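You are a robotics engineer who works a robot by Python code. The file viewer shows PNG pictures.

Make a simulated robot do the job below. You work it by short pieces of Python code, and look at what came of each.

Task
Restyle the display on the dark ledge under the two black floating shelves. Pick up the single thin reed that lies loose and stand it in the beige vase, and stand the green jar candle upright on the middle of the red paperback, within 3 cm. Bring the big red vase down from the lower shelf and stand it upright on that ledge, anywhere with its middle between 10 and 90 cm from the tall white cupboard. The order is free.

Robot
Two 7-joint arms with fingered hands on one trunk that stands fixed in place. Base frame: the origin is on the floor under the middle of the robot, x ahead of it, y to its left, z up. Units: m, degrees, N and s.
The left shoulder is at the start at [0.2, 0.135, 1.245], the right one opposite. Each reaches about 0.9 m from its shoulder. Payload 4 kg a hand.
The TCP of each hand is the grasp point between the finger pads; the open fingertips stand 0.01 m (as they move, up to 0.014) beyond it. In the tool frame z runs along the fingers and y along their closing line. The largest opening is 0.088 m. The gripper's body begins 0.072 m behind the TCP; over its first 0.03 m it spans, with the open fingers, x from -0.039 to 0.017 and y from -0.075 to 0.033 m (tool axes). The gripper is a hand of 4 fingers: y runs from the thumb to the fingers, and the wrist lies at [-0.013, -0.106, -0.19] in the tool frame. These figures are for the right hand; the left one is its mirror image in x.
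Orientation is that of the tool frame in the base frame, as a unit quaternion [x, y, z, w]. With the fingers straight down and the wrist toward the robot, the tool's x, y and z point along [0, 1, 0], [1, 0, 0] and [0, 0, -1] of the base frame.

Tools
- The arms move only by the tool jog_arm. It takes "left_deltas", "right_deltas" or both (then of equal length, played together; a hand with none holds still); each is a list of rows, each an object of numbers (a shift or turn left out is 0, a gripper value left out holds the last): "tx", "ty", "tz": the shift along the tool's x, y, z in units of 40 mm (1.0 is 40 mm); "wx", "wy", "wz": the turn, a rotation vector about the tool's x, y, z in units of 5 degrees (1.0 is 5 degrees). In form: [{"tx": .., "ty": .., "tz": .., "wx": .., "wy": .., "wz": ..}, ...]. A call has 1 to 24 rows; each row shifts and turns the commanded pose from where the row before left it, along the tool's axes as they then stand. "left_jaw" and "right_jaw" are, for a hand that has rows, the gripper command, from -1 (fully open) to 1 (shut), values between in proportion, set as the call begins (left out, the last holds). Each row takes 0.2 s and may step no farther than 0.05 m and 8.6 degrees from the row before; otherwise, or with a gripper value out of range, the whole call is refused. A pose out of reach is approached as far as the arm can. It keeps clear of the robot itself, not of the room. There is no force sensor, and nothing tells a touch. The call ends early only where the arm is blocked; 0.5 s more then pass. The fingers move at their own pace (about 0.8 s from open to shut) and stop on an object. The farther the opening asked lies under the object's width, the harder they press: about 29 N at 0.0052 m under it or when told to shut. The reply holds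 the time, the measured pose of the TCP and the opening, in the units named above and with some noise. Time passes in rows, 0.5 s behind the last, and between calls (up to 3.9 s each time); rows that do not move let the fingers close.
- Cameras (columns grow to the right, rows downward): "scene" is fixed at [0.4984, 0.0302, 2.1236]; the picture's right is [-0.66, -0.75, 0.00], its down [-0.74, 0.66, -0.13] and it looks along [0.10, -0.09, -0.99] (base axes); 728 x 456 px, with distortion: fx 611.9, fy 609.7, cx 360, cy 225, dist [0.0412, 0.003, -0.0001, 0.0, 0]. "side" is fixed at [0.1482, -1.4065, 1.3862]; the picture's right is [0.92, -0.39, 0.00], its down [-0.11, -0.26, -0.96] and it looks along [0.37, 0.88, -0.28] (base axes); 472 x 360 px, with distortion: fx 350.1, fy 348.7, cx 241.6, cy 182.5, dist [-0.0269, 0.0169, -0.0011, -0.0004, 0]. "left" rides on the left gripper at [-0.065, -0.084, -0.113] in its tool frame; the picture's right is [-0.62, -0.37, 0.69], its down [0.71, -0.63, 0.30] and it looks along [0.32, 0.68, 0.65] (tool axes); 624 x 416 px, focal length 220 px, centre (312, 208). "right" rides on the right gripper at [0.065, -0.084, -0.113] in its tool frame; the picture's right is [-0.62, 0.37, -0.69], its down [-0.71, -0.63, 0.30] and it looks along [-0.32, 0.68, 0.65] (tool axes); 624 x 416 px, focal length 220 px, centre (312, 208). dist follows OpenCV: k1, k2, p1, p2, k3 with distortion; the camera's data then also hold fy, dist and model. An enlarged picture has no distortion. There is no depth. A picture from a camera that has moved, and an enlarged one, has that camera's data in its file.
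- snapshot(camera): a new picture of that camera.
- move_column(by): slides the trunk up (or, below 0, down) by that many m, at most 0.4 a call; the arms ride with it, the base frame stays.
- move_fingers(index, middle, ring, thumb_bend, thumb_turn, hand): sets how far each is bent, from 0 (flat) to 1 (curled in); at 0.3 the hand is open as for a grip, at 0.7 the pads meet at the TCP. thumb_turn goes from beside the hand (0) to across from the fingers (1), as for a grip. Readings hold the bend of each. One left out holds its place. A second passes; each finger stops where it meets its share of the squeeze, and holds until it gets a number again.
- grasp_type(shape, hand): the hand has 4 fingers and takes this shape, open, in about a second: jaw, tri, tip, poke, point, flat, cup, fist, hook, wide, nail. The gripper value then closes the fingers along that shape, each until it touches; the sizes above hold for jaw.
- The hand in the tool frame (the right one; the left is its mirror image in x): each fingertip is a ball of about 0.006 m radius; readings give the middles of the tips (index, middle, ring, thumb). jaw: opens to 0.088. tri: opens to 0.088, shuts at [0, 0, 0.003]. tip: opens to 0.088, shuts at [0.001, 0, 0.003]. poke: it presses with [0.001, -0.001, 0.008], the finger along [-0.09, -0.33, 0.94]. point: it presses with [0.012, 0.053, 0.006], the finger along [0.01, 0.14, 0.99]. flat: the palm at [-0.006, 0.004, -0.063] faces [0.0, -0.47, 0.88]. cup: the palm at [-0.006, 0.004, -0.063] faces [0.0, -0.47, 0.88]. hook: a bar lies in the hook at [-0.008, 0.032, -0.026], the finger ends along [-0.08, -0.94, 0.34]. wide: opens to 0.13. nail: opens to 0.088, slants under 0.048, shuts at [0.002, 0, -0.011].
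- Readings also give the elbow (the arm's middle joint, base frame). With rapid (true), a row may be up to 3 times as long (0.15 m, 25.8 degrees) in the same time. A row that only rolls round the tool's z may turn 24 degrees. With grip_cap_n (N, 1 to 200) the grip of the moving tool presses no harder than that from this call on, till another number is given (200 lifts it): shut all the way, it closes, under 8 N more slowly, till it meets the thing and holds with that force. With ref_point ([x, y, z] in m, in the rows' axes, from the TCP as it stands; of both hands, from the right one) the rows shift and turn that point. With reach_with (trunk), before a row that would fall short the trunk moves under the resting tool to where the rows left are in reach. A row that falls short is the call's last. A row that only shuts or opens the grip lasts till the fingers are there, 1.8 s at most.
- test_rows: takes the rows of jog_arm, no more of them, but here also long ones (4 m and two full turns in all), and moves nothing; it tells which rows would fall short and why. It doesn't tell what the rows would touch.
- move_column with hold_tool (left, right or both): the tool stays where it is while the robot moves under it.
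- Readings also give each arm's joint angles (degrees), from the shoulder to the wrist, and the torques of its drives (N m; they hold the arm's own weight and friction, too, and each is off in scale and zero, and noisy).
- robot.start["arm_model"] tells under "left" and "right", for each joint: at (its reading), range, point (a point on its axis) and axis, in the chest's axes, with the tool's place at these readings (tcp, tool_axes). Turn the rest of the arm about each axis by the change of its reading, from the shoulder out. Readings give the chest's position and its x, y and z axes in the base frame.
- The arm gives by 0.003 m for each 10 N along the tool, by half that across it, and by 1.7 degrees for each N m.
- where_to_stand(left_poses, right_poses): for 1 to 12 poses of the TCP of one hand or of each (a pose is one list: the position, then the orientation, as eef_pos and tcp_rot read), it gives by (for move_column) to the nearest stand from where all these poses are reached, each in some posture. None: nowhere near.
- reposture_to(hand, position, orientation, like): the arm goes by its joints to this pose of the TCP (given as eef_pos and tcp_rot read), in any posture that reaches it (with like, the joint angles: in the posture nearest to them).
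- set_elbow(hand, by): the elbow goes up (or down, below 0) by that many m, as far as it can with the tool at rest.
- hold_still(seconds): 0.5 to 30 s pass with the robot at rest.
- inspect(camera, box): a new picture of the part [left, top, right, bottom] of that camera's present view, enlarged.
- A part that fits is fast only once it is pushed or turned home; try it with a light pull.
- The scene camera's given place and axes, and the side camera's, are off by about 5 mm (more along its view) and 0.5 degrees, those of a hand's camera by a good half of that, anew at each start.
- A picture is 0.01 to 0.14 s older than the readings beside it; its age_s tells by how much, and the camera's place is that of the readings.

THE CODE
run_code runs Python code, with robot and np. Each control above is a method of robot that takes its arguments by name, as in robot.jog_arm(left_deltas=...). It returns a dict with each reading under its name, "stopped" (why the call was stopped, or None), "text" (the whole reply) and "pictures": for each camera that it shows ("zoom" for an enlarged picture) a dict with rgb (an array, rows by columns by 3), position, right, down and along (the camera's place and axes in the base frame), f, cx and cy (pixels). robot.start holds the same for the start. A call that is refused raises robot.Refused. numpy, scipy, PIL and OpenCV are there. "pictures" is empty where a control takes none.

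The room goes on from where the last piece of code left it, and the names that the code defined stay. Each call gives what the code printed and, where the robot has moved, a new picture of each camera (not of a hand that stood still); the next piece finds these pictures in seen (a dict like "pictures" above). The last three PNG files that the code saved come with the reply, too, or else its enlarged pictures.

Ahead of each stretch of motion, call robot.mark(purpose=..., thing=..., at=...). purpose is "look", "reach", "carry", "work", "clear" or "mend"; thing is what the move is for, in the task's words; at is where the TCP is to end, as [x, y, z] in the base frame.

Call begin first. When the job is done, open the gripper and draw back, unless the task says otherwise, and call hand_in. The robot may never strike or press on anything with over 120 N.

Request:
begin()

```text
The code runs in /workdir/runs/start0.
time: 0.0
left_eef_pos: [0.5756, 0.0755, 1.4557]
left_tcp_rot: [0.707, 0.707, -0.001, 0.0]
left_opening: 0.0877
left_shape: jaw
left_bend: [0.3, 0.3, 0.3, 0.3, 0.97]
left_fingertips: [[-0.0048, 0.0491, 0.0018], [0.0084, 0.0501, 0.0028], [0.0235, 0.0498, 0.0], [0.0, -0.0499, 0.001]]
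left_joint angles: [-2.0, -13.3, 6.1, 102.4, -4.4, 54.2, 9.7]
left_joint torques: [-0.77, -3.32, -0.14, -5.68, -0.13, -0.46, 0.12]
left_elbow: [0.155, 0.1341, 1.6043]
right_eef_pos: [0.4817, -0.3635, 1.4664]
right_tcp_rot: [0.707, 0.707, 0.0, 0.0]
right_opening: 0.0875
right_shape: jaw
right_bend: [0.3, 0.3, 0.3, 0.3, 0.97]
right_fingertips: [[0.0054, 0.0488, 0.0018], [-0.0084, 0.0492, 0.003], [-0.0228, 0.0506, -0.0002], [0.0, -0.0496, 0.0008]]
right_joint angles: [43.5, -9.2, -8.8, 96.7, 28.9, 70.4, -56.9]
right_joint torques: [-0.18, -5.59, 0.23, -6.47, 0.38, -0.32, -0.01]
right_elbow: [0.1807, -0.1227, 1.6077]
trunk travel left (down, up): [-0.7, 0.07]
chest position: [0.2016, -0.0004, 1.2441]
chest axes: [[1.0, 0.0, -0.001], [0.0, 1.0, 0.0001], [0.001, -0.0001, 1.0]]
at 0 s; pictures: scene, right, left, side
```

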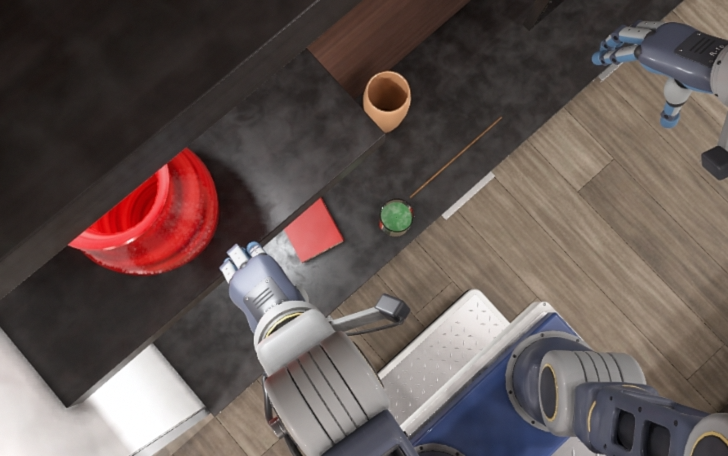

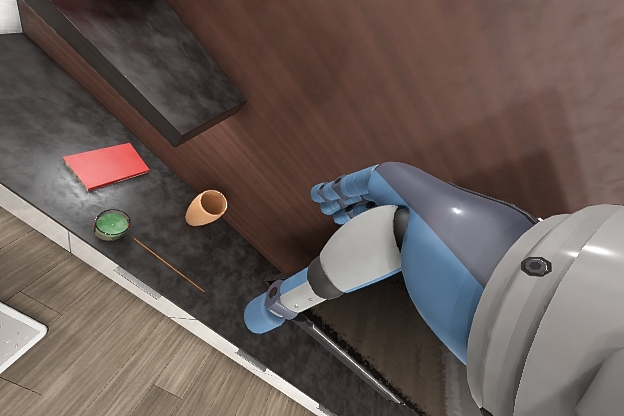

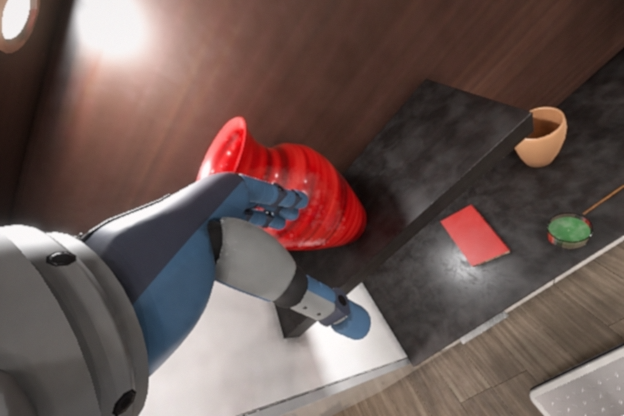

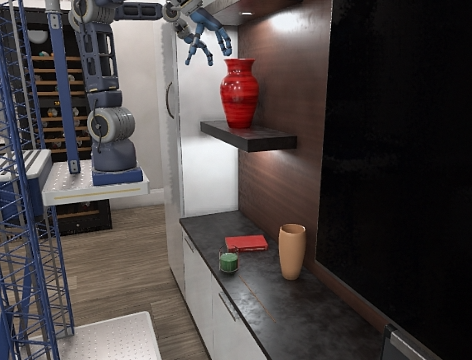

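```python
import json
from PIL import Image
print(robot.start.keys())
print(robot.start['arm_model'])
for k,v in robot.start['pictures'].items():
    print(k,{a:(b if a!='rgb' else b.shape) for a,b in v.items()})
Z={}
def zoom(cam,box,name):
    r=robot.inspect(camera=cam,box=box)
    p=r['pictures']['zoom']; Z[name]=p
    print(name,{a:(b if a!='rgb' else b.shape) for a,b in p.items()})
    return p
zoom('side',[170,30,320,170],'s1')
zoom('side',[190,200,330,330],'s2')
zoom('scene',[270,60,520,280],'c1')
```

```text
dict_keys(['stopped', 'text', 'time', 'left_eef_pos', 'left_tcp_rot', 'left_opening', 'left_shape', 'left_bend', 'left_fingertips', 'left_joint angles', 'left_joint torques', 'left_elbow', 'right_eef_pos', 'right_tcp_rot', 'right_opening', 'right_shape', 'right_bend', 'right_fingertips', 'right_joint angles', 'right_joint torques', 'right_elbow', 'trunk travel left (down, up)', 'chest position', 'chest axes', 'pictures', 'arm_model'])
{'left': {'at': [-1.96, -13.28, 6.06, 102.37, -4.44, 54.25, 9.73], 'range': [[-124.0, 124.0], [-84.0, 118.0], [-147.0, 147.0], [2.0, 147.0], [-164.0, 164.0], [-115.0, 115.0], [-172.0, 172.0]], 'point': [[-0.0011, 0.1352, -0.1495], [-0.0012, 0.1352, 0.0005], [-0.0262, 0.136, 0.1057], [-0.0487, 0.1329, 0.3596], [0.0519, 0.1181, 0.3982], [0.2672, 0.0883, 0.4016], [0.3093, 0.0883, 0.3458]], 'axis': [[-0.001, 0.0001, 1.0], [0.0342, 0.9994, -0.0001], [0.2306, -0.008, -0.973], [0.1367, 0.9903, 0.0243], [-0.9904, 0.1371, -0.0157], [0.1349, 0.9856, 0.1016], [-0.6026, 0.0002, 0.7981]], 'slides': [False, False, False, False, False, False, False], 'tcp': [0.3733, 0.0756, 0.2119], 'tool_axes': [[0.0, 1.0, -0.0002], [1.0, 0.0, 0.001], [0.001, -0.0002, -1.0]]}, 'right': {'at': [43.46, -9.22, -8.83, 96.7, 28.89, 70.45, -56.93], 'range': [[-124.0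, 124.0], [-84.0, 118.0], [-147.0, 147.0], [2.0, 147.0], [-164.0, 164.0], [-115.0, 115.0], [-172.0, 172.0]], 'point': [[-0.0011, -0.1348, -0.1495], [-0.0012, -0.1348, 0.0005], [-0.0139, -0.1229, 0.1072], [-0.0212, -0.124, 0.3621], [0.0397, -0.2041, 0.4034], [0.1726, -0.3758, 0.4127], [0.2148, -0.3758, 0.3568]], 'axis': [[0.001, -0.0001, -1.0], [0.6878, 0.7259, 0.0006], [-0.1172, 0.1103, 0.987], [0.7896, 0.6131, 0.0253], [0.6118, -0.7898, 0.0428], [0.669, 0.5456, 0.5047], [0.6024, -0.0003, -0.7982]], 'slides': [False, False, False, False, False, False, False], 'tcp': [0.2787, -0.3632, 0.223], 'tool_axes': [[0.0002, 1.0, -0.0002], [1.0, -0.0002, 0.0007], [0.0007, -0.0002, -1.0]]}}
scene {'position': array([0.4984, 0.0302, 2.1236]), 'right': array([-0.6618, -0.7497,  0.    ]), 'down': array([-0.7432,  0.6561, -0.1309]), 'along': array([ 0.0982, -0.0867, -0.9914]), 'f': 611.9, 'cx': 360.0, 'cy': 225.0, 'fy': 609.7, 'dist': array([ 0.0412,  0.003 , -0.0001,  0.    ,  0.    ]), 'model': 'radial', 'age_s': 0.096, 'rgb': (456, 728, 3)}
right {'position': array([ 0.3973, -0.2982,  1.5805]), 'right': array([ 0.3695, -0.6198,  0.6923]), 'down': array([-0.6294, -0.7151, -0.3043]), 'along': array([ 0.6836, -0.3233, -0.6543]), 'f': 220.5, 'cx': 312.0, 'cy': 208.0, 'age_s': 0.093, 'rgb': (416, 624, 3)}
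left {'position': array([0.4911, 0.0098, 1.5671]), 'right': array([-0.3708, -0.6204, -0.6911]), 'down': array([-0.6299,  0.7148, -0.3037]), 'along': array([ 0.6825,  0.3227, -0.6559]), 'f': 220.5, 'cx': 312.0, 'cy': 208.0, 'age_s': 0.094, 'rgb': (416, 624, 3)}
side {'position': array([ 0.1482, -1.4065,  1.3862]), 'right': array([ 0.9218, -0.3877,  0.    ]), 'down': array([-0.1102, -0.2622, -0.9587]), 'along': array([ 0.3716,  0.8837, -0.2844]), 'f': 350.1, 'cx': 241.6, 'cy': 182.5, 'fy': 348.7, 'dist': array([-0.0269,  0.0169, -0.0011, -0.0004,  0.    ]), 'model': 'radial', 'age_s': 0.082, 'rgb': (360, 472, 3)}
s1 {'position': array([ 0.1482, -1.4065,  1.3862]), 'right': array([ 0.9218, -0.3877,  0.    ]), 'down': array([-0.1102, -0.2622, -0.9587]), 'along': array([ 0.3716,  0.8837, -0.2844]), 'f': 885.7, 'cx': 227.2, 'cy': 388.8, 'age_s': 0.082, 'rgb': (357, 472, 3)}
s2 {'position': array([ 0.1482, -1.4065,  1.3862]), 'right': array([ 0.9218, -0.3877,  0.    ]), 'down': array([-0.1102, -0.2622, -0.9587]), 'along': array([ 0.3716,  0.8837, -0.2844]), 'f': 950.7, 'cx': 185.4, 'cy': -47.9, 'age_s': 0.082, 'rgb': (357, 472, 3)}
c1 {'position': array([0.4984, 0.0302, 2.1236]), 'right': array([-0.6618, -0.7497,  0.    ]), 'down': array([-0.7432,  0.6561, -0.1309]), 'along': array([ 0.0982, -0.0867, -0.9914]), 'f': 1259.5, 'cx': 292.2, 'cy': 339.6, 'age_s': 0.096, 'rgb': (453, 728, 3)}
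at 0 s; pictures: 002_zoom.png, 003_zoom.png, 004_zoom.png
```

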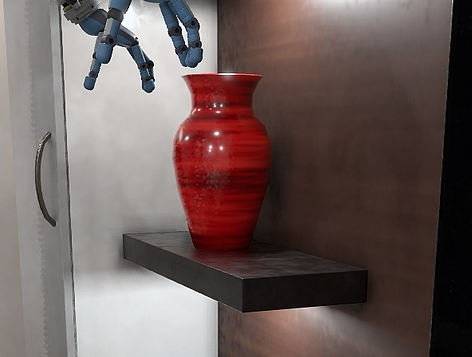

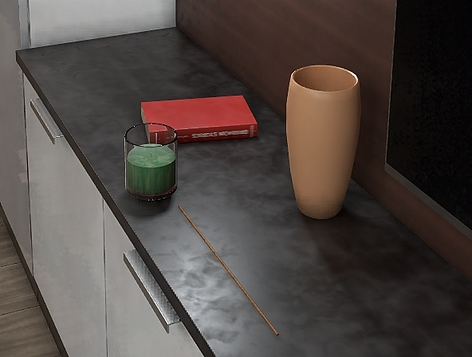

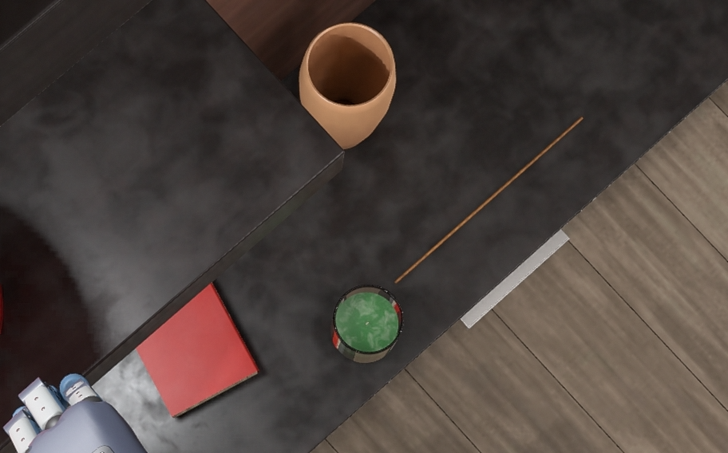

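```python
import cv2
from scipy.spatial.transform import Rotation as R
S=robot.start['pictures']
def ray(p,u,v):
    fx=p['f'];fy=p.get('fy',fx)
    x=(u-p['cx'])/fx;y=(v-p['cy'])/fy
    if 'dist' in p:
        K=np.array([[fx,0,p['cx']],[0,fy,p['cy']],[0,0,1.]])
        x,y=cv2.undistortPoints(np.array([[[u,v]]],float),K,np.array(p['dist'],float))[0,0]
    d=x*np.array(p['right'])+y*np.array(p['down'])+np.array(p['along'])
    return np.array(p['position']),d/np.linalg.norm(d)
def tri(*obs):
    A=np.zeros((3,3));b=np.zeros(3);rs=[]
    for p,u,v in obs:
        o,d=ray(p,u,v);M=np.eye(3)-np.outer(d,d);A+=M;b+=M@o;rs.append((o,M))
    X=np.linalg.solve(A,b)
    return X.round(4),[round(float(np.linalg.norm(M@(X-o))),4) for o,M in rs]
def onz(p,u,v,z):
    o,d=ray(p,u,v);return (o+d*(z-o[2])/d[2]).round(4)
def onax(p,u,v,ax,z):
    o,d=ray(p,u,v);return (o+d*(z-o[ax])/d[ax]).round(4)
def proj(p,X):
    X=np.atleast_2d(X)-p['position']
    c=np.stack([X@p['right'],X@p['down'],X@p['along']],1)
    fx=p['f'];fy=p.get('fy',fx)
    K=np.array([[fx,0,p['cx']],[0,fy,p['cy']],[0,0,1.]])
    return cv2.projectPoints(c,np.zeros(3),np.zeros(3),K,np.array(p.get('dist',np.zeros(5)),float))[0][:,0]
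print('reed a',tri((Z['s2'],179,207),(Z['c1'],396,282)))
print('reed b',tri((Z['s2'],277,334),(Z['c1'],583,118)))
print('book',tri((Z['s2'],257,123),(Z['c1'],211,283)))
print('book',tri((Z['s2'],144,131),(Z['c1'],258,372)))
print('book',tri((Z['s2'],141,102),(Z['c1'],174,416)))
print('beige rim',tri((Z['s2'],324,78),(Z['c1'],349,64)))
print('candle rim',tri((Z['s2'],150,135),(Z['c1'],367,320)))
print('shelf corner',tri((Z['s1'],243,279),(Z['c1'],343,152)))
def big(cam,box,name,k=2):
    p=robot.inspect(camera=cam,box=box)['pictures']['zoom']
    q=dict(p);q['rgb']=cv2.resize(p['rgb'],None,fx=k,fy=k,interpolation=cv2.INTER_CUBIC)
    q['f']=p['f']*k;q['cx']=(p['cx']+.5)*k-.5;q['cy']=(p['cy']+.5)*k-.5
    Z[name]=q;Image.fromarray(q['rgb']).save(name+'.png');return q
big('side',[205,225,285,285],'s3');big('side',[200,50,300,150],'s4');big('scene',[0,100,300,420],'c2')
```

```text
reed a (array([ 0.6216, -0.2445,  0.6155]), [0.0046, 0.0046])
reed b (array([ 0.6212, -0.5553,  0.6176]), [0.0046, 0.0046])
book (array([ 0.7959, -0.0862,  0.6401]), [0.0373, 0.0373])
book (array([ 0.6442, -0.0439,  0.6422]), [0.0013, 0.0013])
book (array([0.6742, 0.0634, 0.6424]), [0.0052, 0.0052])
beige rim (array([ 0.8132, -0.3275,  0.8257]), [0.0036, 0.0036])
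candle rim (array([ 0.6034, -0.1739,  0.7047]), [0.0041, 0.0041])
shelf corner (array([ 0.6831, -0.184 ,  1.1627]), [0.0049, 0.0049])
at 0 s; pictures: s3.png, s4.png, c2.png
```

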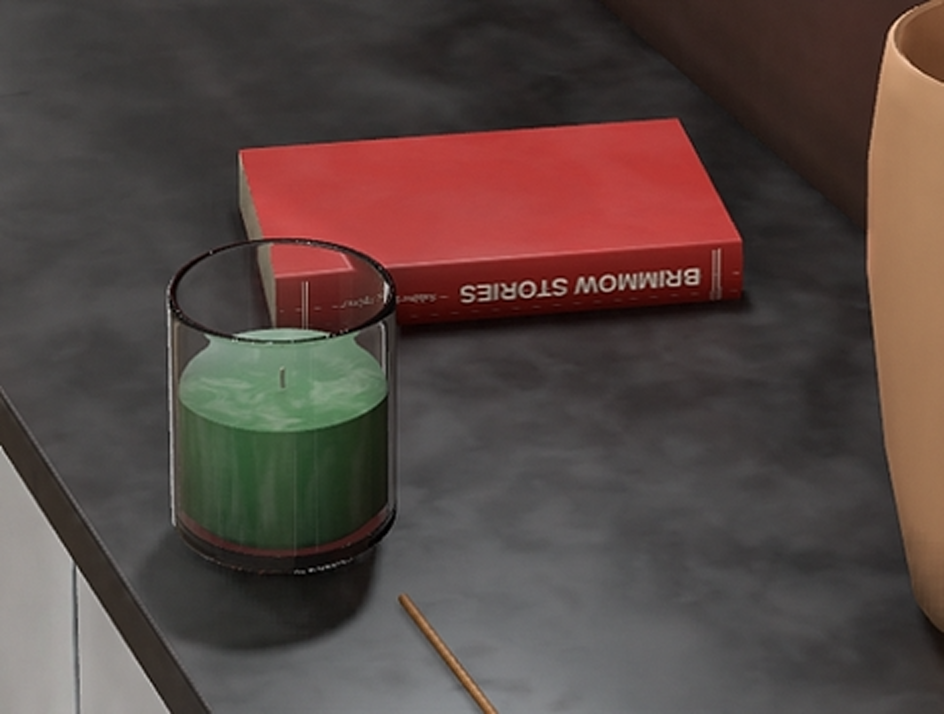

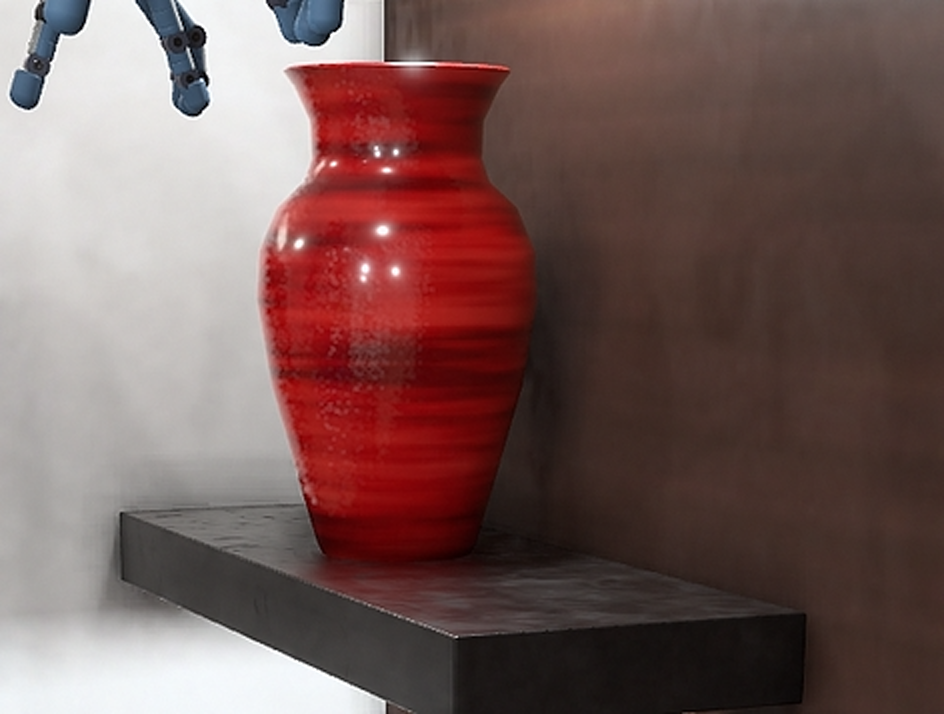

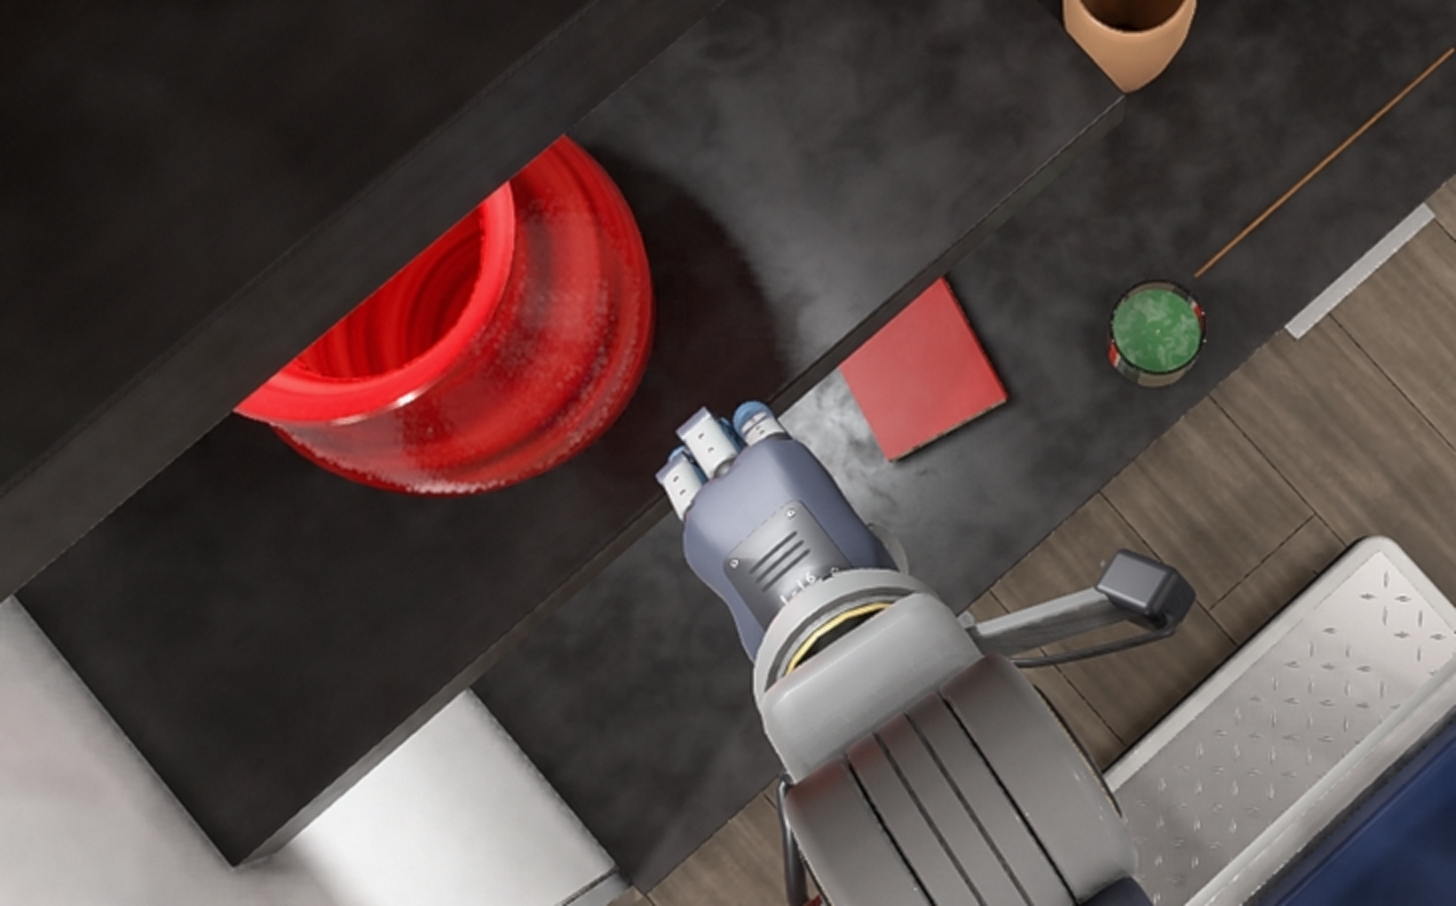

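```python
big('right',[50,130,250,305],'r1');big('left',[420,90,624,280],'l1');big('left',[180,100,400,270],'l2')
```

```text
at 0 s; pictures: r1.png, l1.png, l2.png
```

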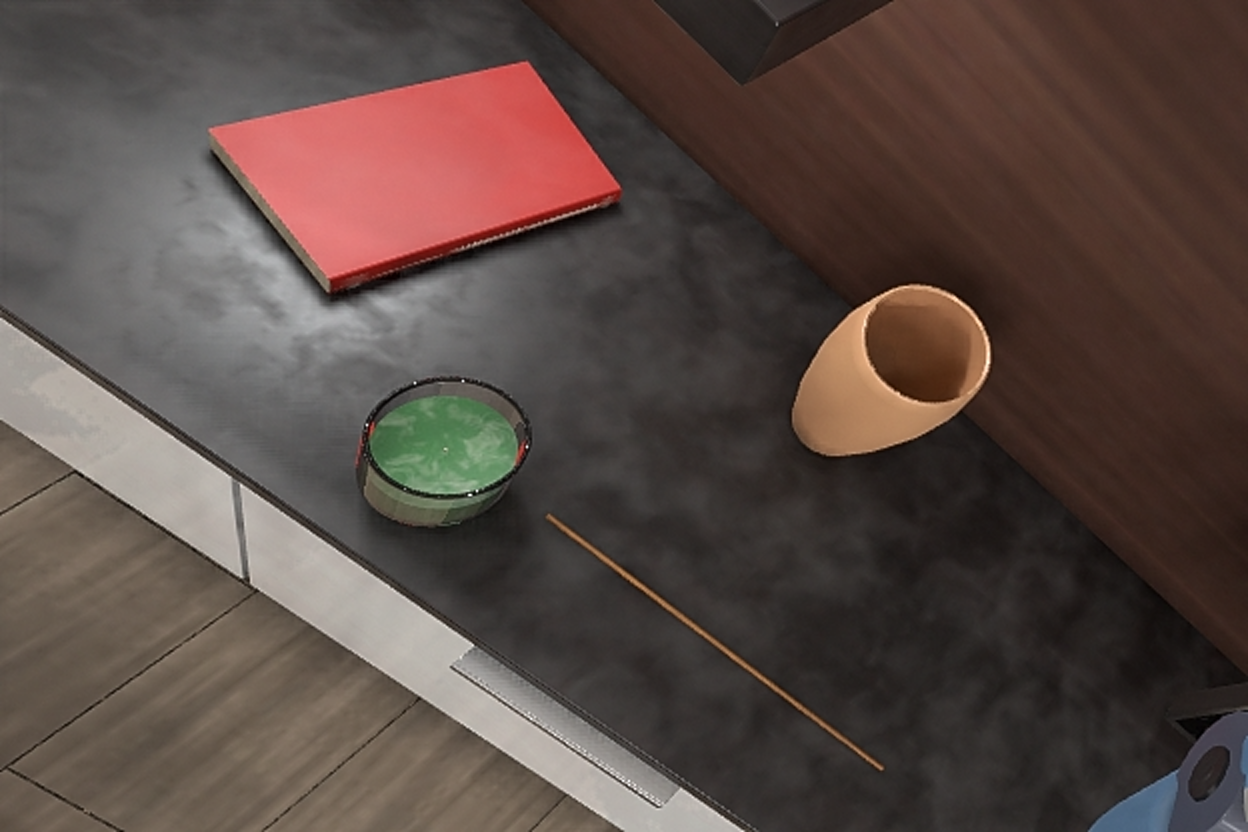

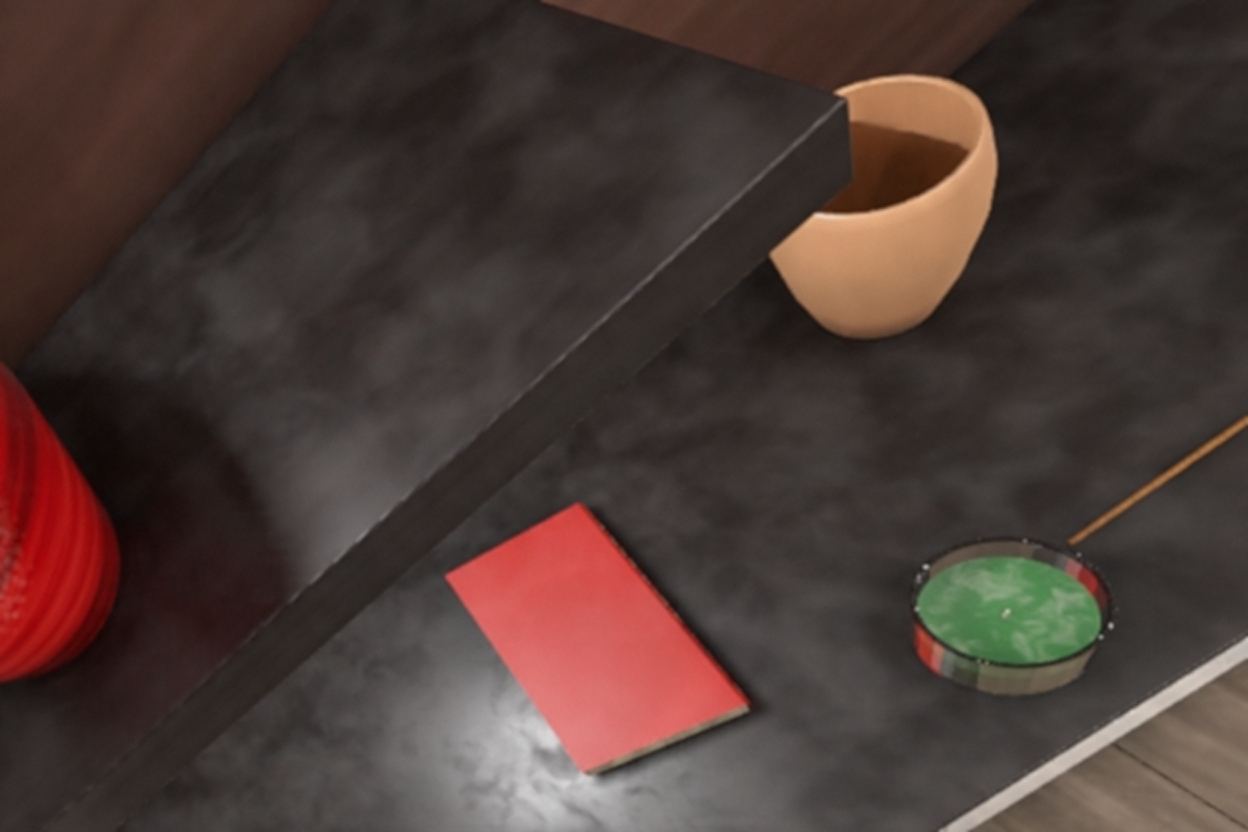

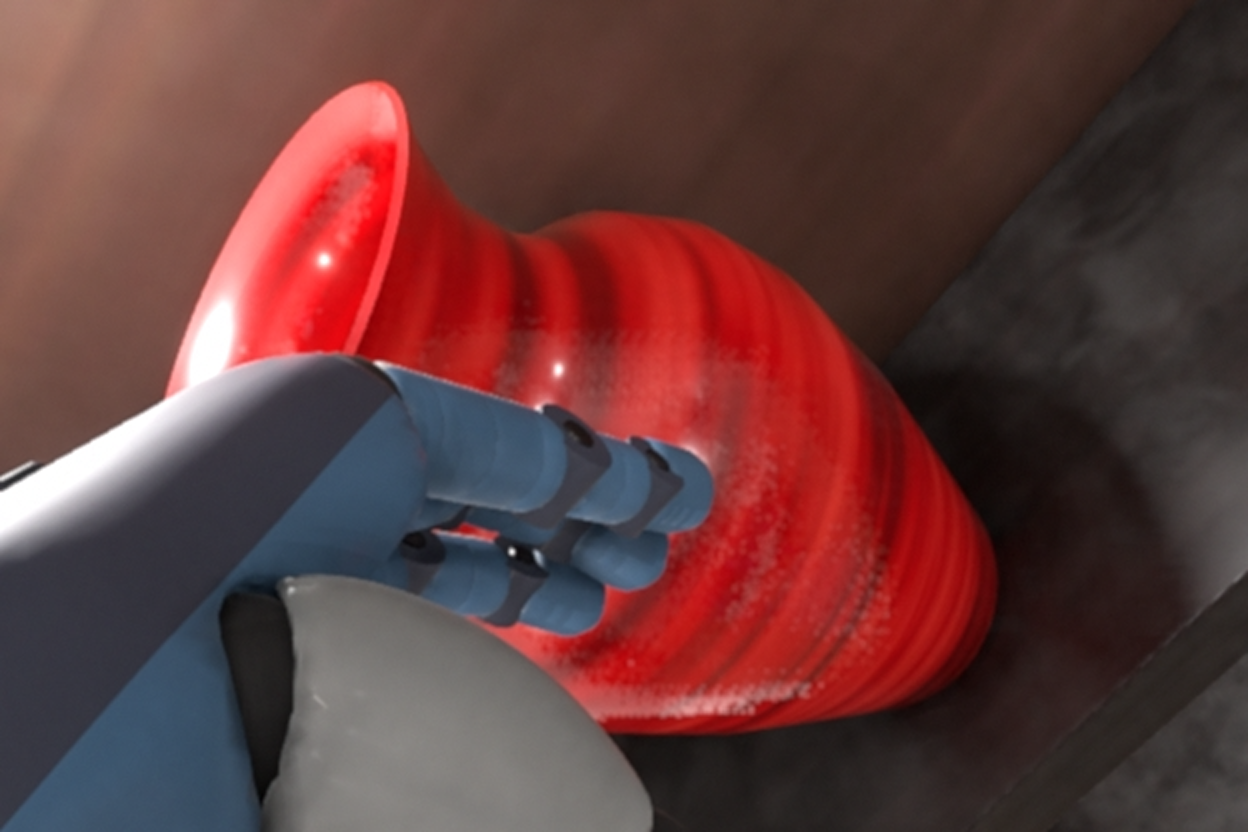

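```python
big('side',[150,0,330,130],'s5');big('side',[160,190,340,340],'s6');big('side',[0,0,472,360],'s7')
```

```text
at 0 s; pictures: s5.png, s6.png, s7.png
```

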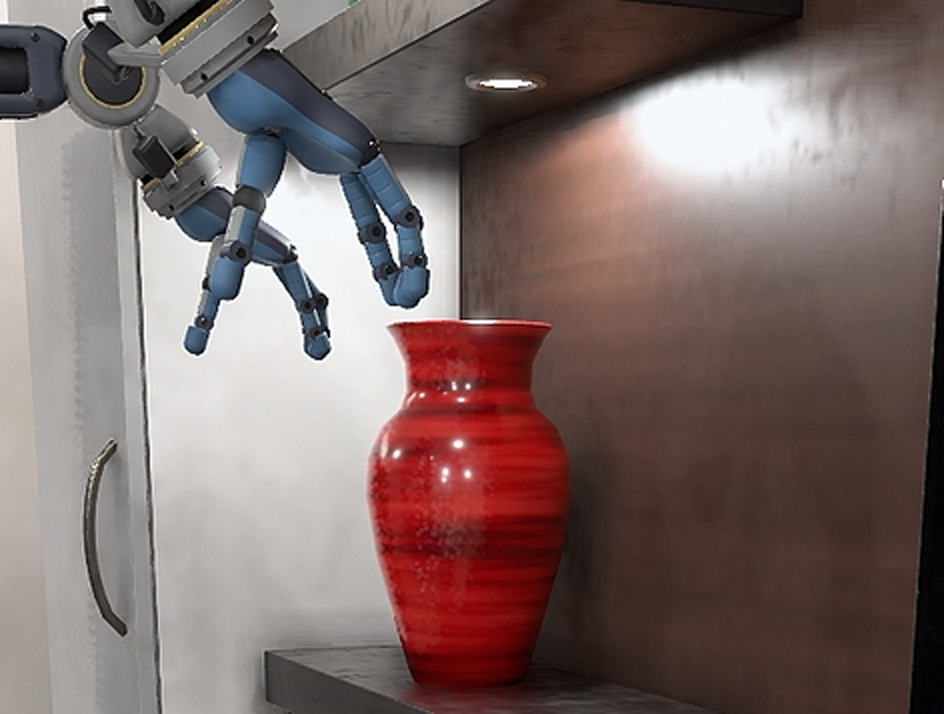

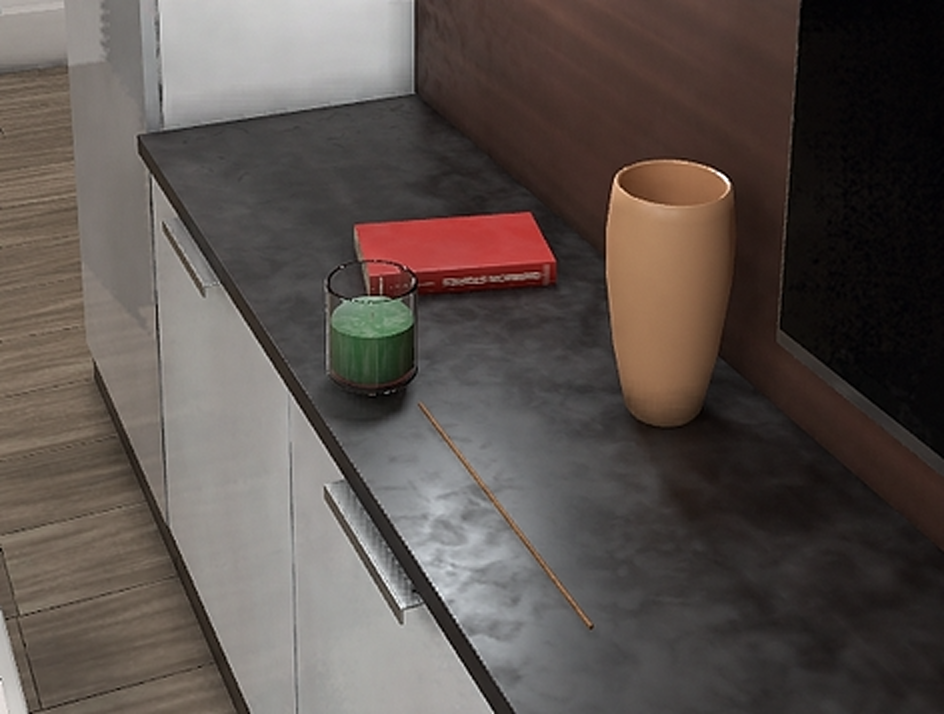

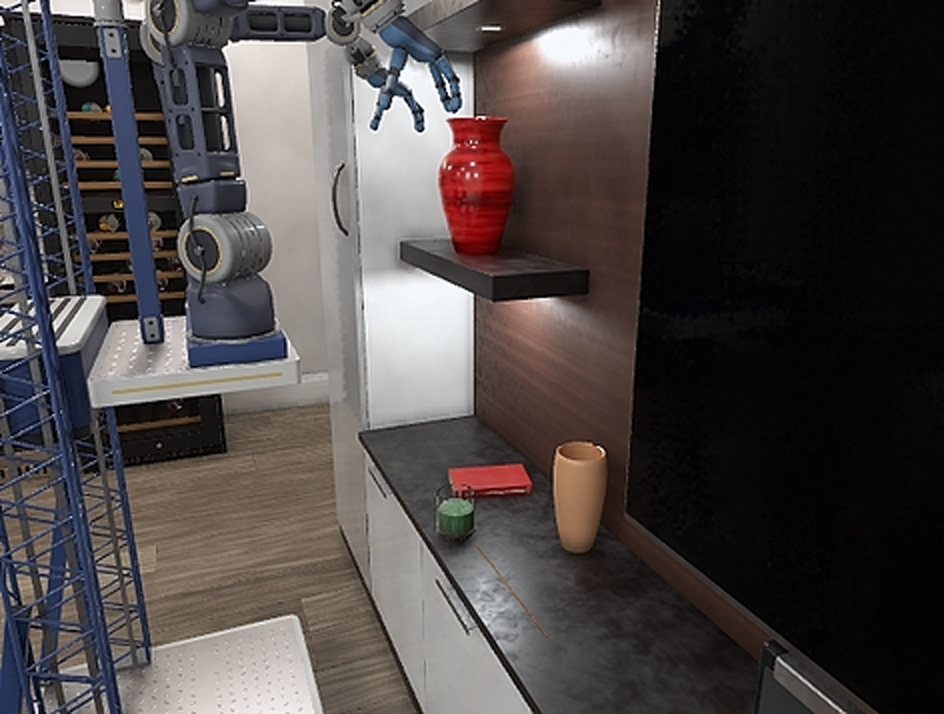

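```python
from scipy.optimize import least_squares
camof={'s':'side','r':'right','l':'left','c':'scene'}
obs={'A':[('s3',274,277),('r1',330,280),('l1',748,705),('c2',1006,398)],
'B':[('s3',240,150),('r1',209,130),('l1',586,771),('c2',890,460)],
'C':[('s3',678,119),('r1',527,62),('l1',446,576)],
'D':[('s3',742,240),('r1',621,189),('l1',580,503)],
'ra':[('s3',402,597),('r1',547,516),('l1',1070,543),('c2',1196,276)],
'rb':[('s6',591,627),('r1',883,769),('c1',583,118)],
'wick':[('s3',282,370),('r1',445,450),('l1',1007,611),('c1',367,323)],
'sh':[('s4',455,636),('r1',778,25),('l1',843,98),('c2',1124,95)],
'shb':[('r1',744,84),('l1',851,180),('s1',243,312)],
'sh2':[('s4',121,513),('c2',235,866)],
'hand1':[('s6',325,486),('r1',451,667),('c1',468,328)],
'hand2':[('s6',402,610),('r1',661,807),('c1',569,239)],
}
cams=['side','right','left','scene']
def corr(p,c):
    q=dict(p);Q=R.from_rotvec(c[3:])
    q['position']=np.array(p['position'])+c[:3]
    for k in('right','down','along'):q[k]=Q.apply(p[k])
    return q
names=list(obs)
X0=np.array([tri(*[(Z[n],u,v) for n,u,v in obs[k]])[0] for k in names])
def res(x):
    C=x[:24].reshape(4,6);P=x[24:].reshape(-1,3);r=[]
    for i,c in enumerate(cams):
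        s=1 if c in('side','scene') else .55
        r+=list(C[i,:3]/(.005*s))+list(C[i,3:]/(np.radians(.4)*s))
    for k,X in zip(names,P):
        for n,u,v in obs[k]:
            q=corr(Z[n],C[cams.index(camof[n[0]])])
            r+=list((proj(q,X)[0]-[u,v])/(q['f']*0.0008))
    r.append((P[4,2]-P[5,2])/.001)
    for j in (1,2,3): r.append((P[0,2]-P[j,2])/.001)
    r.append((P[7,2]-P[9,2])/.001)
    return np.array(r)
sol=least_squares(res,np.r_[np.zeros(24),X0.ravel()])
CC=dict(zip(cams,sol.x[:24].reshape(4,6)));P=dict(zip(names,sol.x[24:].reshape(-1,3)))
print(sol.cost,np.abs(sol.fun).max())
for c in cams:print(c,CC[c][:3].round(4),np.degrees(CC[c][3:]).round(2))
for k,x0 in zip(names,X0):print(k,P[k].round(4),x0)
Zc={n:corr(p,CC[camof[n[0]]]) for n,p in Z.items()}
zl=P['ra'][2]-.002
print('book mid',np.mean([P[k] for k in 'ABCD'],0))
print('ledge corners',onz(Zc['s6'],139,135,zl),onz(Zc['s6'],415,94,zl),onz(Zc['s6'],512,712,zl),onz(Zc['c2'],470,690,zl),onz(Zc['c2'],625,875,zl),onz(Zc['r1'],1240,670,zl),onz(Zc['r1'],530,5,zl),onz(Zc['r1'],5,310,zl))
print('shelf back',onz(Zc['s4'],806,614,P['sh'][2]))
```

```text
20.815839227721373 1.9021003697270815
side [0.0006 0.0008 0.0002] [ 0.2  -0.17  0.24]
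right [-0.0004 -0.0008 -0.0017] [-0.42  0.09 -0.12]
left [-0.0008  0.0005  0.0014] [ 0.32 -0.03  0.01]
scene [0.0033 0.0001 0.0009] [-0.27 -0.02  0.1 ]
A [ 0.6476 -0.0502  0.6527] [ 0.6492 -0.0472  0.6447]
B [0.673  0.0591 0.6533] [0.6748 0.0623 0.6462]
C [0.8539 0.0187 0.6525] [0.8587 0.0206 0.6449]
D [ 0.8278 -0.0925  0.653 ] [ 0.8322 -0.0915  0.6461]
ra [ 0.621  -0.2462  0.6278] [ 0.622  -0.2448  0.6217]
rb [ 0.622  -0.5575  0.6278] [ 0.6236 -0.5539  0.6164]
wick [ 0.6024 -0.18    0.686 ] [ 0.6035 -0.178   0.6795]
sh [ 0.6821 -0.1851  1.1714] [ 0.6832 -0.1839  1.1684]
shb [ 0.6821 -0.1853  1.12  ] [ 0.6859 -0.1849  1.116 ]
sh2 [0.6786 0.4516 1.1715] [0.683  0.459  1.1621]
hand1 [ 0.521  -0.2825  0.5947] [ 0.5229 -0.2762  0.5828]
hand2 [ 0.5223 -0.4516  0.5952] [ 0.5235 -0.4468  0.5835]
book mid [ 0.75057569 -0.01624203  0.65285369]
ledge corners [0.5362 0.4525 0.6258] [0.8992 0.4549 0.6258] [ 0.5371 -0.6089  0.6258] [0.763  0.4544 0.6258] [0.5584 0.4525 0.6258] [ 0.9042 -0.8008  0.6258] [0.9043 0.0645 0.6258] [0.5371 0.0241 0.6258]
shelf back [ 0.9001 -0.1852  1.1714]
at 0 s; pictures: none, as the robot has not moved
```

```python
def circfit(obs,x0):
    def f(x):
        r=[]
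        for n,u,v in obs:
            t=np.linspace(0,2*np.pi,1500);pts=np.c_[x[0]+x[3]*np.cos(t),x[1]+x[3]*np.sin(t),0*t+x[2]]
            uv=proj(Zc[n],pts);d=uv-[u,v];i=np.argmin((d**2).sum(1));tg=uv[(i+1)%1499]-uv[i-1 if i else -2];tg/=np.linalg.norm(tg)
            r.append((d[i,0]*tg[1]-d[i,1]*tg[0])/Zc[n]['f']*1000)
        return np.array(r)
    s=least_squares(f,x0,diff_step=1e-4);return s.x.round(4),np.abs(s.fun).max()
print('red rim',circfit([('s4',285,69),('s4',511,68),('s4',398,62),('l2',378,81),('l2',409,140),('l2',395,255),('l2',360,340),('l2',168,390),('l2',250,195),('l2',310,118),('c2',513,190),('c2',505,280),('c2',450,370),('c2',330,422),('c2',240,412)],[.79,.15,1.47,.07]))
print('beige rim',circfit([('s6',615,180),('s6',733,186),('s6',672,159),('s6',675,208),('r1',915,284),('r1',991,355),('r1',935,404),('r1',863,335),('l1',910,74),('l1',988,125),('l1',850,215),('c1',349,23),('c1',349,106),('c1',305,62),('c1',394,66)],[.81,-.33,.83,.045]))
print('candle rim',circfit([('s3',167,295),('s3',398,288),('s3',280,238),('s3',285,343),('r1',450,376),('r1',532,437),('r1',450,499),('r1',362,440),('l1',1005,537),('l1',1115,610),('l1',1015,667),('l1',911,597)],[.6,-.18,.71,.04]))
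# red profile from side view
im=Z['s4']['rgb'].astype(int);m=(im[...,0]>1.9*im[...,1])&(im[...,0]>55)&(im[...,0]>1.9*im[...,2])
Image.fromarray((m*255).astype(np.uint8)).save('m.png')
```

```text
red rim (array([0.786 , 0.149 , 1.4782, 0.0745]), np.float64(4.983178581768784))
beige rim (array([ 0.8113, -0.3293,  0.8375,  0.0472]), np.float64(2.8726043342690195))
candle rim (array([ 0.6029, -0.179 ,  0.7158,  0.0397]), np.float64(1.100001170748079))
at 0 s; pictures: m.png
```

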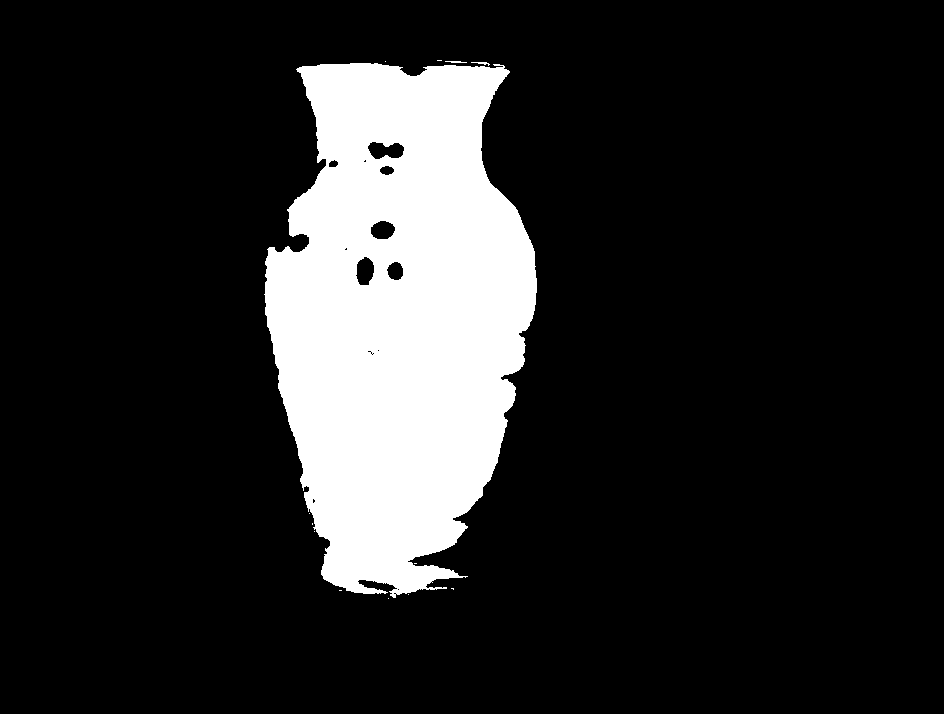

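```python
def rad(n,u,v,c):
    o,d=ray(Zc[n],u,v);t=((np.array(c)-o[:2])@d[:2])/(d[:2]@d[:2]);X=o+t*d
    return round(X[2],4),round(np.linalg.norm(X[:2]-c),4)
c=np.array([.786,.149])
for (v,a,b) in [(69,285,511),(90,299,497),(120,312,484),(150,314,482),(170,311,485),(185,300,493),(210,277,518),(250,262,534),(290,259,537),(340,264,531),(400,278,517),(460,294,500),(520,311,483),(548,320,474)]:
    print(rad('s4',a,v,c),rad('s4',b,v,c))
for u,v in [(535,233),(610,211),(700,225),(800,285),(900,400),(985,535),(700,733),(850,715)]:print('l2',rad('l2',u,v,c))
for u,v in [(654,300),(620,390),(540,475),(430,492),(330,470),(600,165)]:print('c2',rad('c2',u,v,c))
print('upper shelf',onax(Zc['s5'],462,146,1,.453),onax(Zc['s5'],802,16,1,-.185),onax(Zc['s5'],330,97,0,.68),onax(Zc['s5'],480,2,0,.68))
for uv in [(10,598),(720,5),(10,490),(600,5)]:print(onax(Zc['c2'],*uv,0,.68))
c=np.array([.8113,-.3293])
for (v,a,b) in [(185,613,733),(240,606,737),(330,613,724),(410,629,704)]:print(rad('s6',a,v,c),rad('s6',b,v,c))
c=np.array([.6029,-.179])
for (v,a,b) in [(300,167,398),(420,169,398),(515,172,396)]:print(rad('s3',a,v,c),rad('s3',b,v,c))
print(onz(Zc['s3'],285,573,zl))
print('TV',onax(Zc['s6'],779,335,0,.88),onax(Zc['s7'],657,10,0,.88),onz(Zc['s7'],765,645,.75))
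```

```text
(np.float64(1.4799), np.float64(0.0733)) (np.float64(1.4801), np.float64(0.071))
(np.float64(1.4672), np.float64(0.0646)) (np.float64(1.4674), np.float64(0.0622))
(np.float64(1.449), np.float64(0.0564)) (np.float64(1.4492), np.float64(0.0541))
(np.float64(1.4307), np.float64(0.0553)) (np.float64(1.4309), np.float64(0.053))
(np.float64(1.4184), np.float64(0.0574)) (np.float64(1.4186), np.float64(0.055))
(np.float64(1.4091), np.float64(0.0646)) (np.float64(1.4093), np.float64(0.0603))
(np.float64(1.3936), np.float64(0.0796)) (np.float64(1.3938), np.float64(0.0767))
(np.float64(1.3686), np.float64(0.0897)) (np.float64(1.3689), np.float64(0.0874))
(np.float64(1.3435), np.float64(0.092)) (np.float64(1.3437), np.float64(0.0897))
(np.float64(1.3118), np.float64(0.0893)) (np.float64(1.312), np.float64(0.0863))
(np.float64(1.2732), np.float64(0.0806)) (np.float64(1.2733), np.float64(0.0776))
(np.float64(1.234), np.float64(0.0705)) (np.float64(1.2341), np.float64(0.0668))
(np.float64(1.1943), np.float64(0.0596)) (np.float64(1.1943), np.float64(0.0559))
(np.float64(1.1755), np.float64(0.0537)) (np.float64(1.1756), np.float64(0.05))
l2 (np.float64(1.419), np.float64(0.0591))
l2 (np.float64(1.4023), np.float64(0.0771))
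l2 (np.float64(1.3733), np.float64(0.0891))
l2 (np.float64(1.3253), np.float64(0.0913))
l2 (np.float64(1.2462), np.float64(0.076))
l2 (np.float64(1.1422), np.float64(0.0439))
l2 (np.float64(1.2776), np.float64(0.083))
l2 (np.float64(1.1865), np.float64(0.0594))
c2 (np.float64(1.0608), np.float64(0.054))
c2 (np.float64(0.9996), np.float64(0.0062))
c2 (np.float64(1.1257), np.float64(0.0711))
c2 (np.float64(1.3064), np.float64(0.0903))
c2 (np.float64(1.4206), np.float64(0.0879))
c2 (np.float64(1.3144), np.float64(0.0912))
upper shelf [0.9008 0.453  1.6697] [ 0.8998 -0.185   1.6706] [0.68   0.2053 1.6634] [ 0.68   -0.1259  1.673 ]
[0.68   0.236  1.6646]
[ 0.68   -0.0069  1.6675]
[0.68   0.1977 1.7166]
[0.68   0.019  1.7169]
(np.float64(0.831), np.float64(0.0488)) (np.float64(0.8379), np.float64(0.0485))
(np.float64(0.7811), np.float64(0.053)) (np.float64(0.7895), np.float64(0.0543))
(np.float64(0.6979), np.float64(0.0445)) (np.float64(0.7061), np.float64(0.048))
(np.float64(0.6221), np.float64(0.0284)) (np.float64(0.6285), np.float64(0.035))
(np.float64(0.7136), np.float64(0.0405)) (np.float64(0.712), np.float64(0.0404))
(np.float64(0.6668), np.float64(0.0405)) (np.float64(0.6651), np.float64(0.0404))
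(np.float64(0.6291), np.float64(0.0401)) (np.float64(0.6274), np.float64(0.0397))
[ 0.5903 -0.2127  0.6258]
TV [ 0.88   -0.3931  0.7144] [ 0.88   -0.3866  1.6223] [ 0.814  -0.8235  0.75  ]
at 0 s; pictures: none, as the robot has not moved
```

```python
from scipy.spatial.transform import Slerp
from scipy.interpolate import CubicSpline,PchipInterpolator
def frame(y,z):
    z=np.array(z,float);z/=np.linalg.norm(z);y=np.array(y,float);y-=z*(y@z);y/=np.linalg.norm(y)
    return R.from_matrix(np.c_[np.cross(y,z),y,z])
def Rz(a):return R.from_euler('z',a,degrees=True)
DOWN=frame([1,0,0],[0,0,-1])
last=robot.start
def meas(h,r=None):
    r=r or last;return np.array(r[h+'_eef_pos'],float),R.from_quat(r[h+'_tcp_rot'])
cmd={h:meas(h) for h in('left','right')}
def path(start,wps,n,ease=True,ts=None):
    # smooth path through waypoints (pos,rot), n rows
    W=[start]+list(wps);Pp=np.array([w[0] for w in W],float);Rs=R.concatenate([w[1] for w in W])
    if ts is None:
        L=[max(np.linalg.norm(Pp[i+1]-Pp[i])/.05,np.degrees((Rs[i].inv()*Rs[i+1]).magnitude())/8.6,1e-3) for i in range(len(W)-1)]
        ts=np.r_[0,np.cumsum(L)]/sum(L)
    v=np.ones(n)
    if ease and n>=4:
        v[0]=.5;v[-1]=.35;v[-2]=.7
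    s=np.clip(np.cumsum(v)/v.sum(),0,1)
    f=PchipInterpolator(ts,Pp);sl=Slerp(ts,Rs)
    return [(f(t),sl(min(t,ts[-1]))) for t in s]
def rows(start,poses,check=True):
    p,q=start;out=[]
    for p2,q2 in poses:
        t=q.inv().apply(p2-p);w=np.degrees((q.inv()*q2).as_rotvec())
        if check: assert np.linalg.norm(t)<=.0499 and np.linalg.norm(w)<=8.58,(np.linalg.norm(t),np.linalg.norm(w))
        out.append(dict(zip(['tx','ty','tz','wx','wy','wz'],[float(a) for a in np.r_[t/.04,w/5]])));p,q=p2,q2
    return out
def show(r):
    print('t',r['time'],'stopped',r['stopped'],'chest z',r['chest position'][2])
    for h in('left','right'):
        p,q=meas(h,r);print(h,p,'err mm',((p-cmd[h][0])*1000).round(1),'deg',np.degrees((q*cmd[h][1].inv()).as_rotvec()).round(1),'open',r[h+'_opening'],'bend',r[h+'_bend'],'\n   q',r[h+'_joint angles'],'tq',r[h+'_joint torques'],'elbow',r[h+'_elbow'])
def go(left=None,right=None,**kw):
    global last
    a={}
    if left:a['left_deltas']=rows(cmd['left'],left)
    if right:a['right_deltas']=rows(cmd['right'],right)
    last=robot.jog_arm(**a,**kw)
    if left:cmd['left']=left[-1]
    if right:cmd['right']=right[-1]
    show(last);return last
def test(left=None,right=None):
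    a={}
    if left:a['left_deltas']=rows(cmd['left'],left,False)
    if right:a['right_deltas']=rows(cmd['right'],right,False)
    print(robot.test_rows(**a)['text'])
def handpts(h,half=.072,zt=-.011):
    pts=[]
    for x in(.007,-.009,-.026):
        for t in np.linspace(0,1,5):pts.append([x,.03+(half-.03)*t,-.058+(zt+.058)*t,.009-.002*t])
    for t in np.linspace(0,1,5):pts.append([0,-.035+(-half+.035)*t,-.078+(zt+.078)*t,.011-.004*t])
    for x in(.004,-.026):
        for y,z in[(.02,-.075),(-.01,-.085),(-.04,-.095),(-.06,-.105)]:pts.append([x,y,z,.014])
    pts+=[[-.013,-.066,-.136,.045],[-.013,-.106,-.19,.05],[.065,-.084,-.113,.025]]
    pts=np.array(pts)
    if h=='left':pts[:,0]*=-1
    return pts
prof=np.array([(0,.051),(.023,.058),(.063,.069),(.102,.079),(.14,.088),(.172,.091),(.197,.089),(.222,.078),(.238,.0625),(.247,.056),(.26,.054),(.278,.055),(.296,.0634),(.308,.0725)])
pz=np.linspace(0,.308,150);pr=np.interp(pz,*prof.T)
def dbox(X,lo,hi):return np.linalg.norm(np.maximum(np.maximum(np.array(lo)-X,X-np.array(hi)),0),axis=1)
def drev(X,c,pz,pr):
    r=np.linalg.norm(X[:,:2]-c[:2],axis=1)[:,None];z=(X[:,2]-c[2])[:,None]
    return np.sqrt(np.maximum(r-pr,0)**2+(z-pz)**2).min(1)
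VASE=np.array([.785,.149,1.1714]);CAN=np.array([.6029,-.179,zl]);BEI=np.array([.8113,-.3293,zl])
def clear(h,poses,pts=None):
    pts=handpts(h) if pts is None else pts;out={}
    for i,(p,q) in enumerate(poses):
        X=p+q.apply(pts[:,:3]);r=pts[:,3]
        D={'vase':drev(X,VASE,pz,pr),'wall':.9-X[:,0],'cupb':dbox(X,[.53,.453,0],[1,1,3]),'shelf':dbox(X,[.68,-.185,1.12],[1,.5,1.172]),'upper':dbox(X,[.68,-.185,1.665],[1,.5,1.72]),'ledge':dbox(X,[.52,-2,0],[1,.5,zl]),'tv':dbox(X,[.86,-2,.7],[1,-.38,1.8]),
           'candle':drev(X,CAN,np.linspace(0,.09,30),np.full(30,.04)),'beige':drev(X,BEI,np.linspace(0,.212,50),np.interp(np.linspace(0,.212,50),[0,.08,.16,.212],[.032,.047,.054,.048]))}
        for k,d in D.items():
            m=float((d-r).min())
            if k not in out or m<out[k][0]:out[k]=(round(m,3),i)
    print(h,{k:v for k,v in out.items() if v[0]<.08})
QL=Rz(15)*frame([1,0,0],[0,-1,0]);QR=Rz(10)*frame([1,0,0],[0,1,0])
def neck(q,d,back=0,dz=0,c=None):
    c=VASE if c is None else c
    return (c+[0,0,.2715+dz]-q.apply([0,back,d]),q)
pl=path(cmd['left'],[neck(QL,.085,.13),neck(QL,.072,.025)],18,ts=[0,.78,1])
prr=path(cmd['right'],[neck(QR,.16,.08),neck(QR,.072,.005)],18,ts=[0,.78,1])
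rows(cmd['left'],pl);rows(cmd['right'],prr)
clear('left',pl);clear('right',prr)
pl2=path(pl[-1],[neck(QL,.045,0),neck(QL,.02)],4);pr2=path(prr[-1],[neck(QR,.02)],4)
clear('left',pl2);clear('right',pr2)
test(pl+pl2,prr+pr2)
c2=np.array([.555,.16,1.19])
test([pl[5],pl[11],pl[-1],pl2[-1],neck(QL,.02,c=VASE+[0,0,.02]),neck(QL,.02,c=c2)],[prr[5],prr[11],prr[-1],pr2[-1],neck(QR,.02,c=VASE+[0,0,.02]),neck(QR,.02,c=c2)])
```

```text
left {'vase': (0.018, 15), 'cupb': (0.035, 17)}
right {'vase': (0.03, 17), 'wall': (0.028, 17)}
left {'vase': (0.006, 3), 'wall': (0.046, 3), 'cupb': (0.039, 0)}
right {'vase': (0.006, 3), 'wall': (0.028, 0)}
every row is in reach
left fingertips at the last pose, as now bent (base frame): [[0.827, 0.179, 1.449], [0.828, 0.179, 1.435], [0.827, 0.182, 1.421], [0.731, 0.155, 1.444]]
right fingertips at the last pose, as now bent (base frame): [[0.835, 0.14, 1.448], [0.836, 0.141, 1.434], [0.836, 0.138, 1.42], [0.738, 0.122, 1.443]]
every row is in reach
left fingertips at the last pose, as now bent (base frame): [[0.597, 0.19, 1.467], [0.598, 0.189, 1.453], [0.597, 0.192, 1.439], [0.501, 0.165, 1.462]]
right fingertips at the last pose, as now bent (base frame): [[0.605, 0.151, 1.467], [0.606, 0.152, 1.453], [0.606, 0.149, 1.439], [0.507, 0.133, 1.462]]
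at 0 s; pictures: scene, side
```

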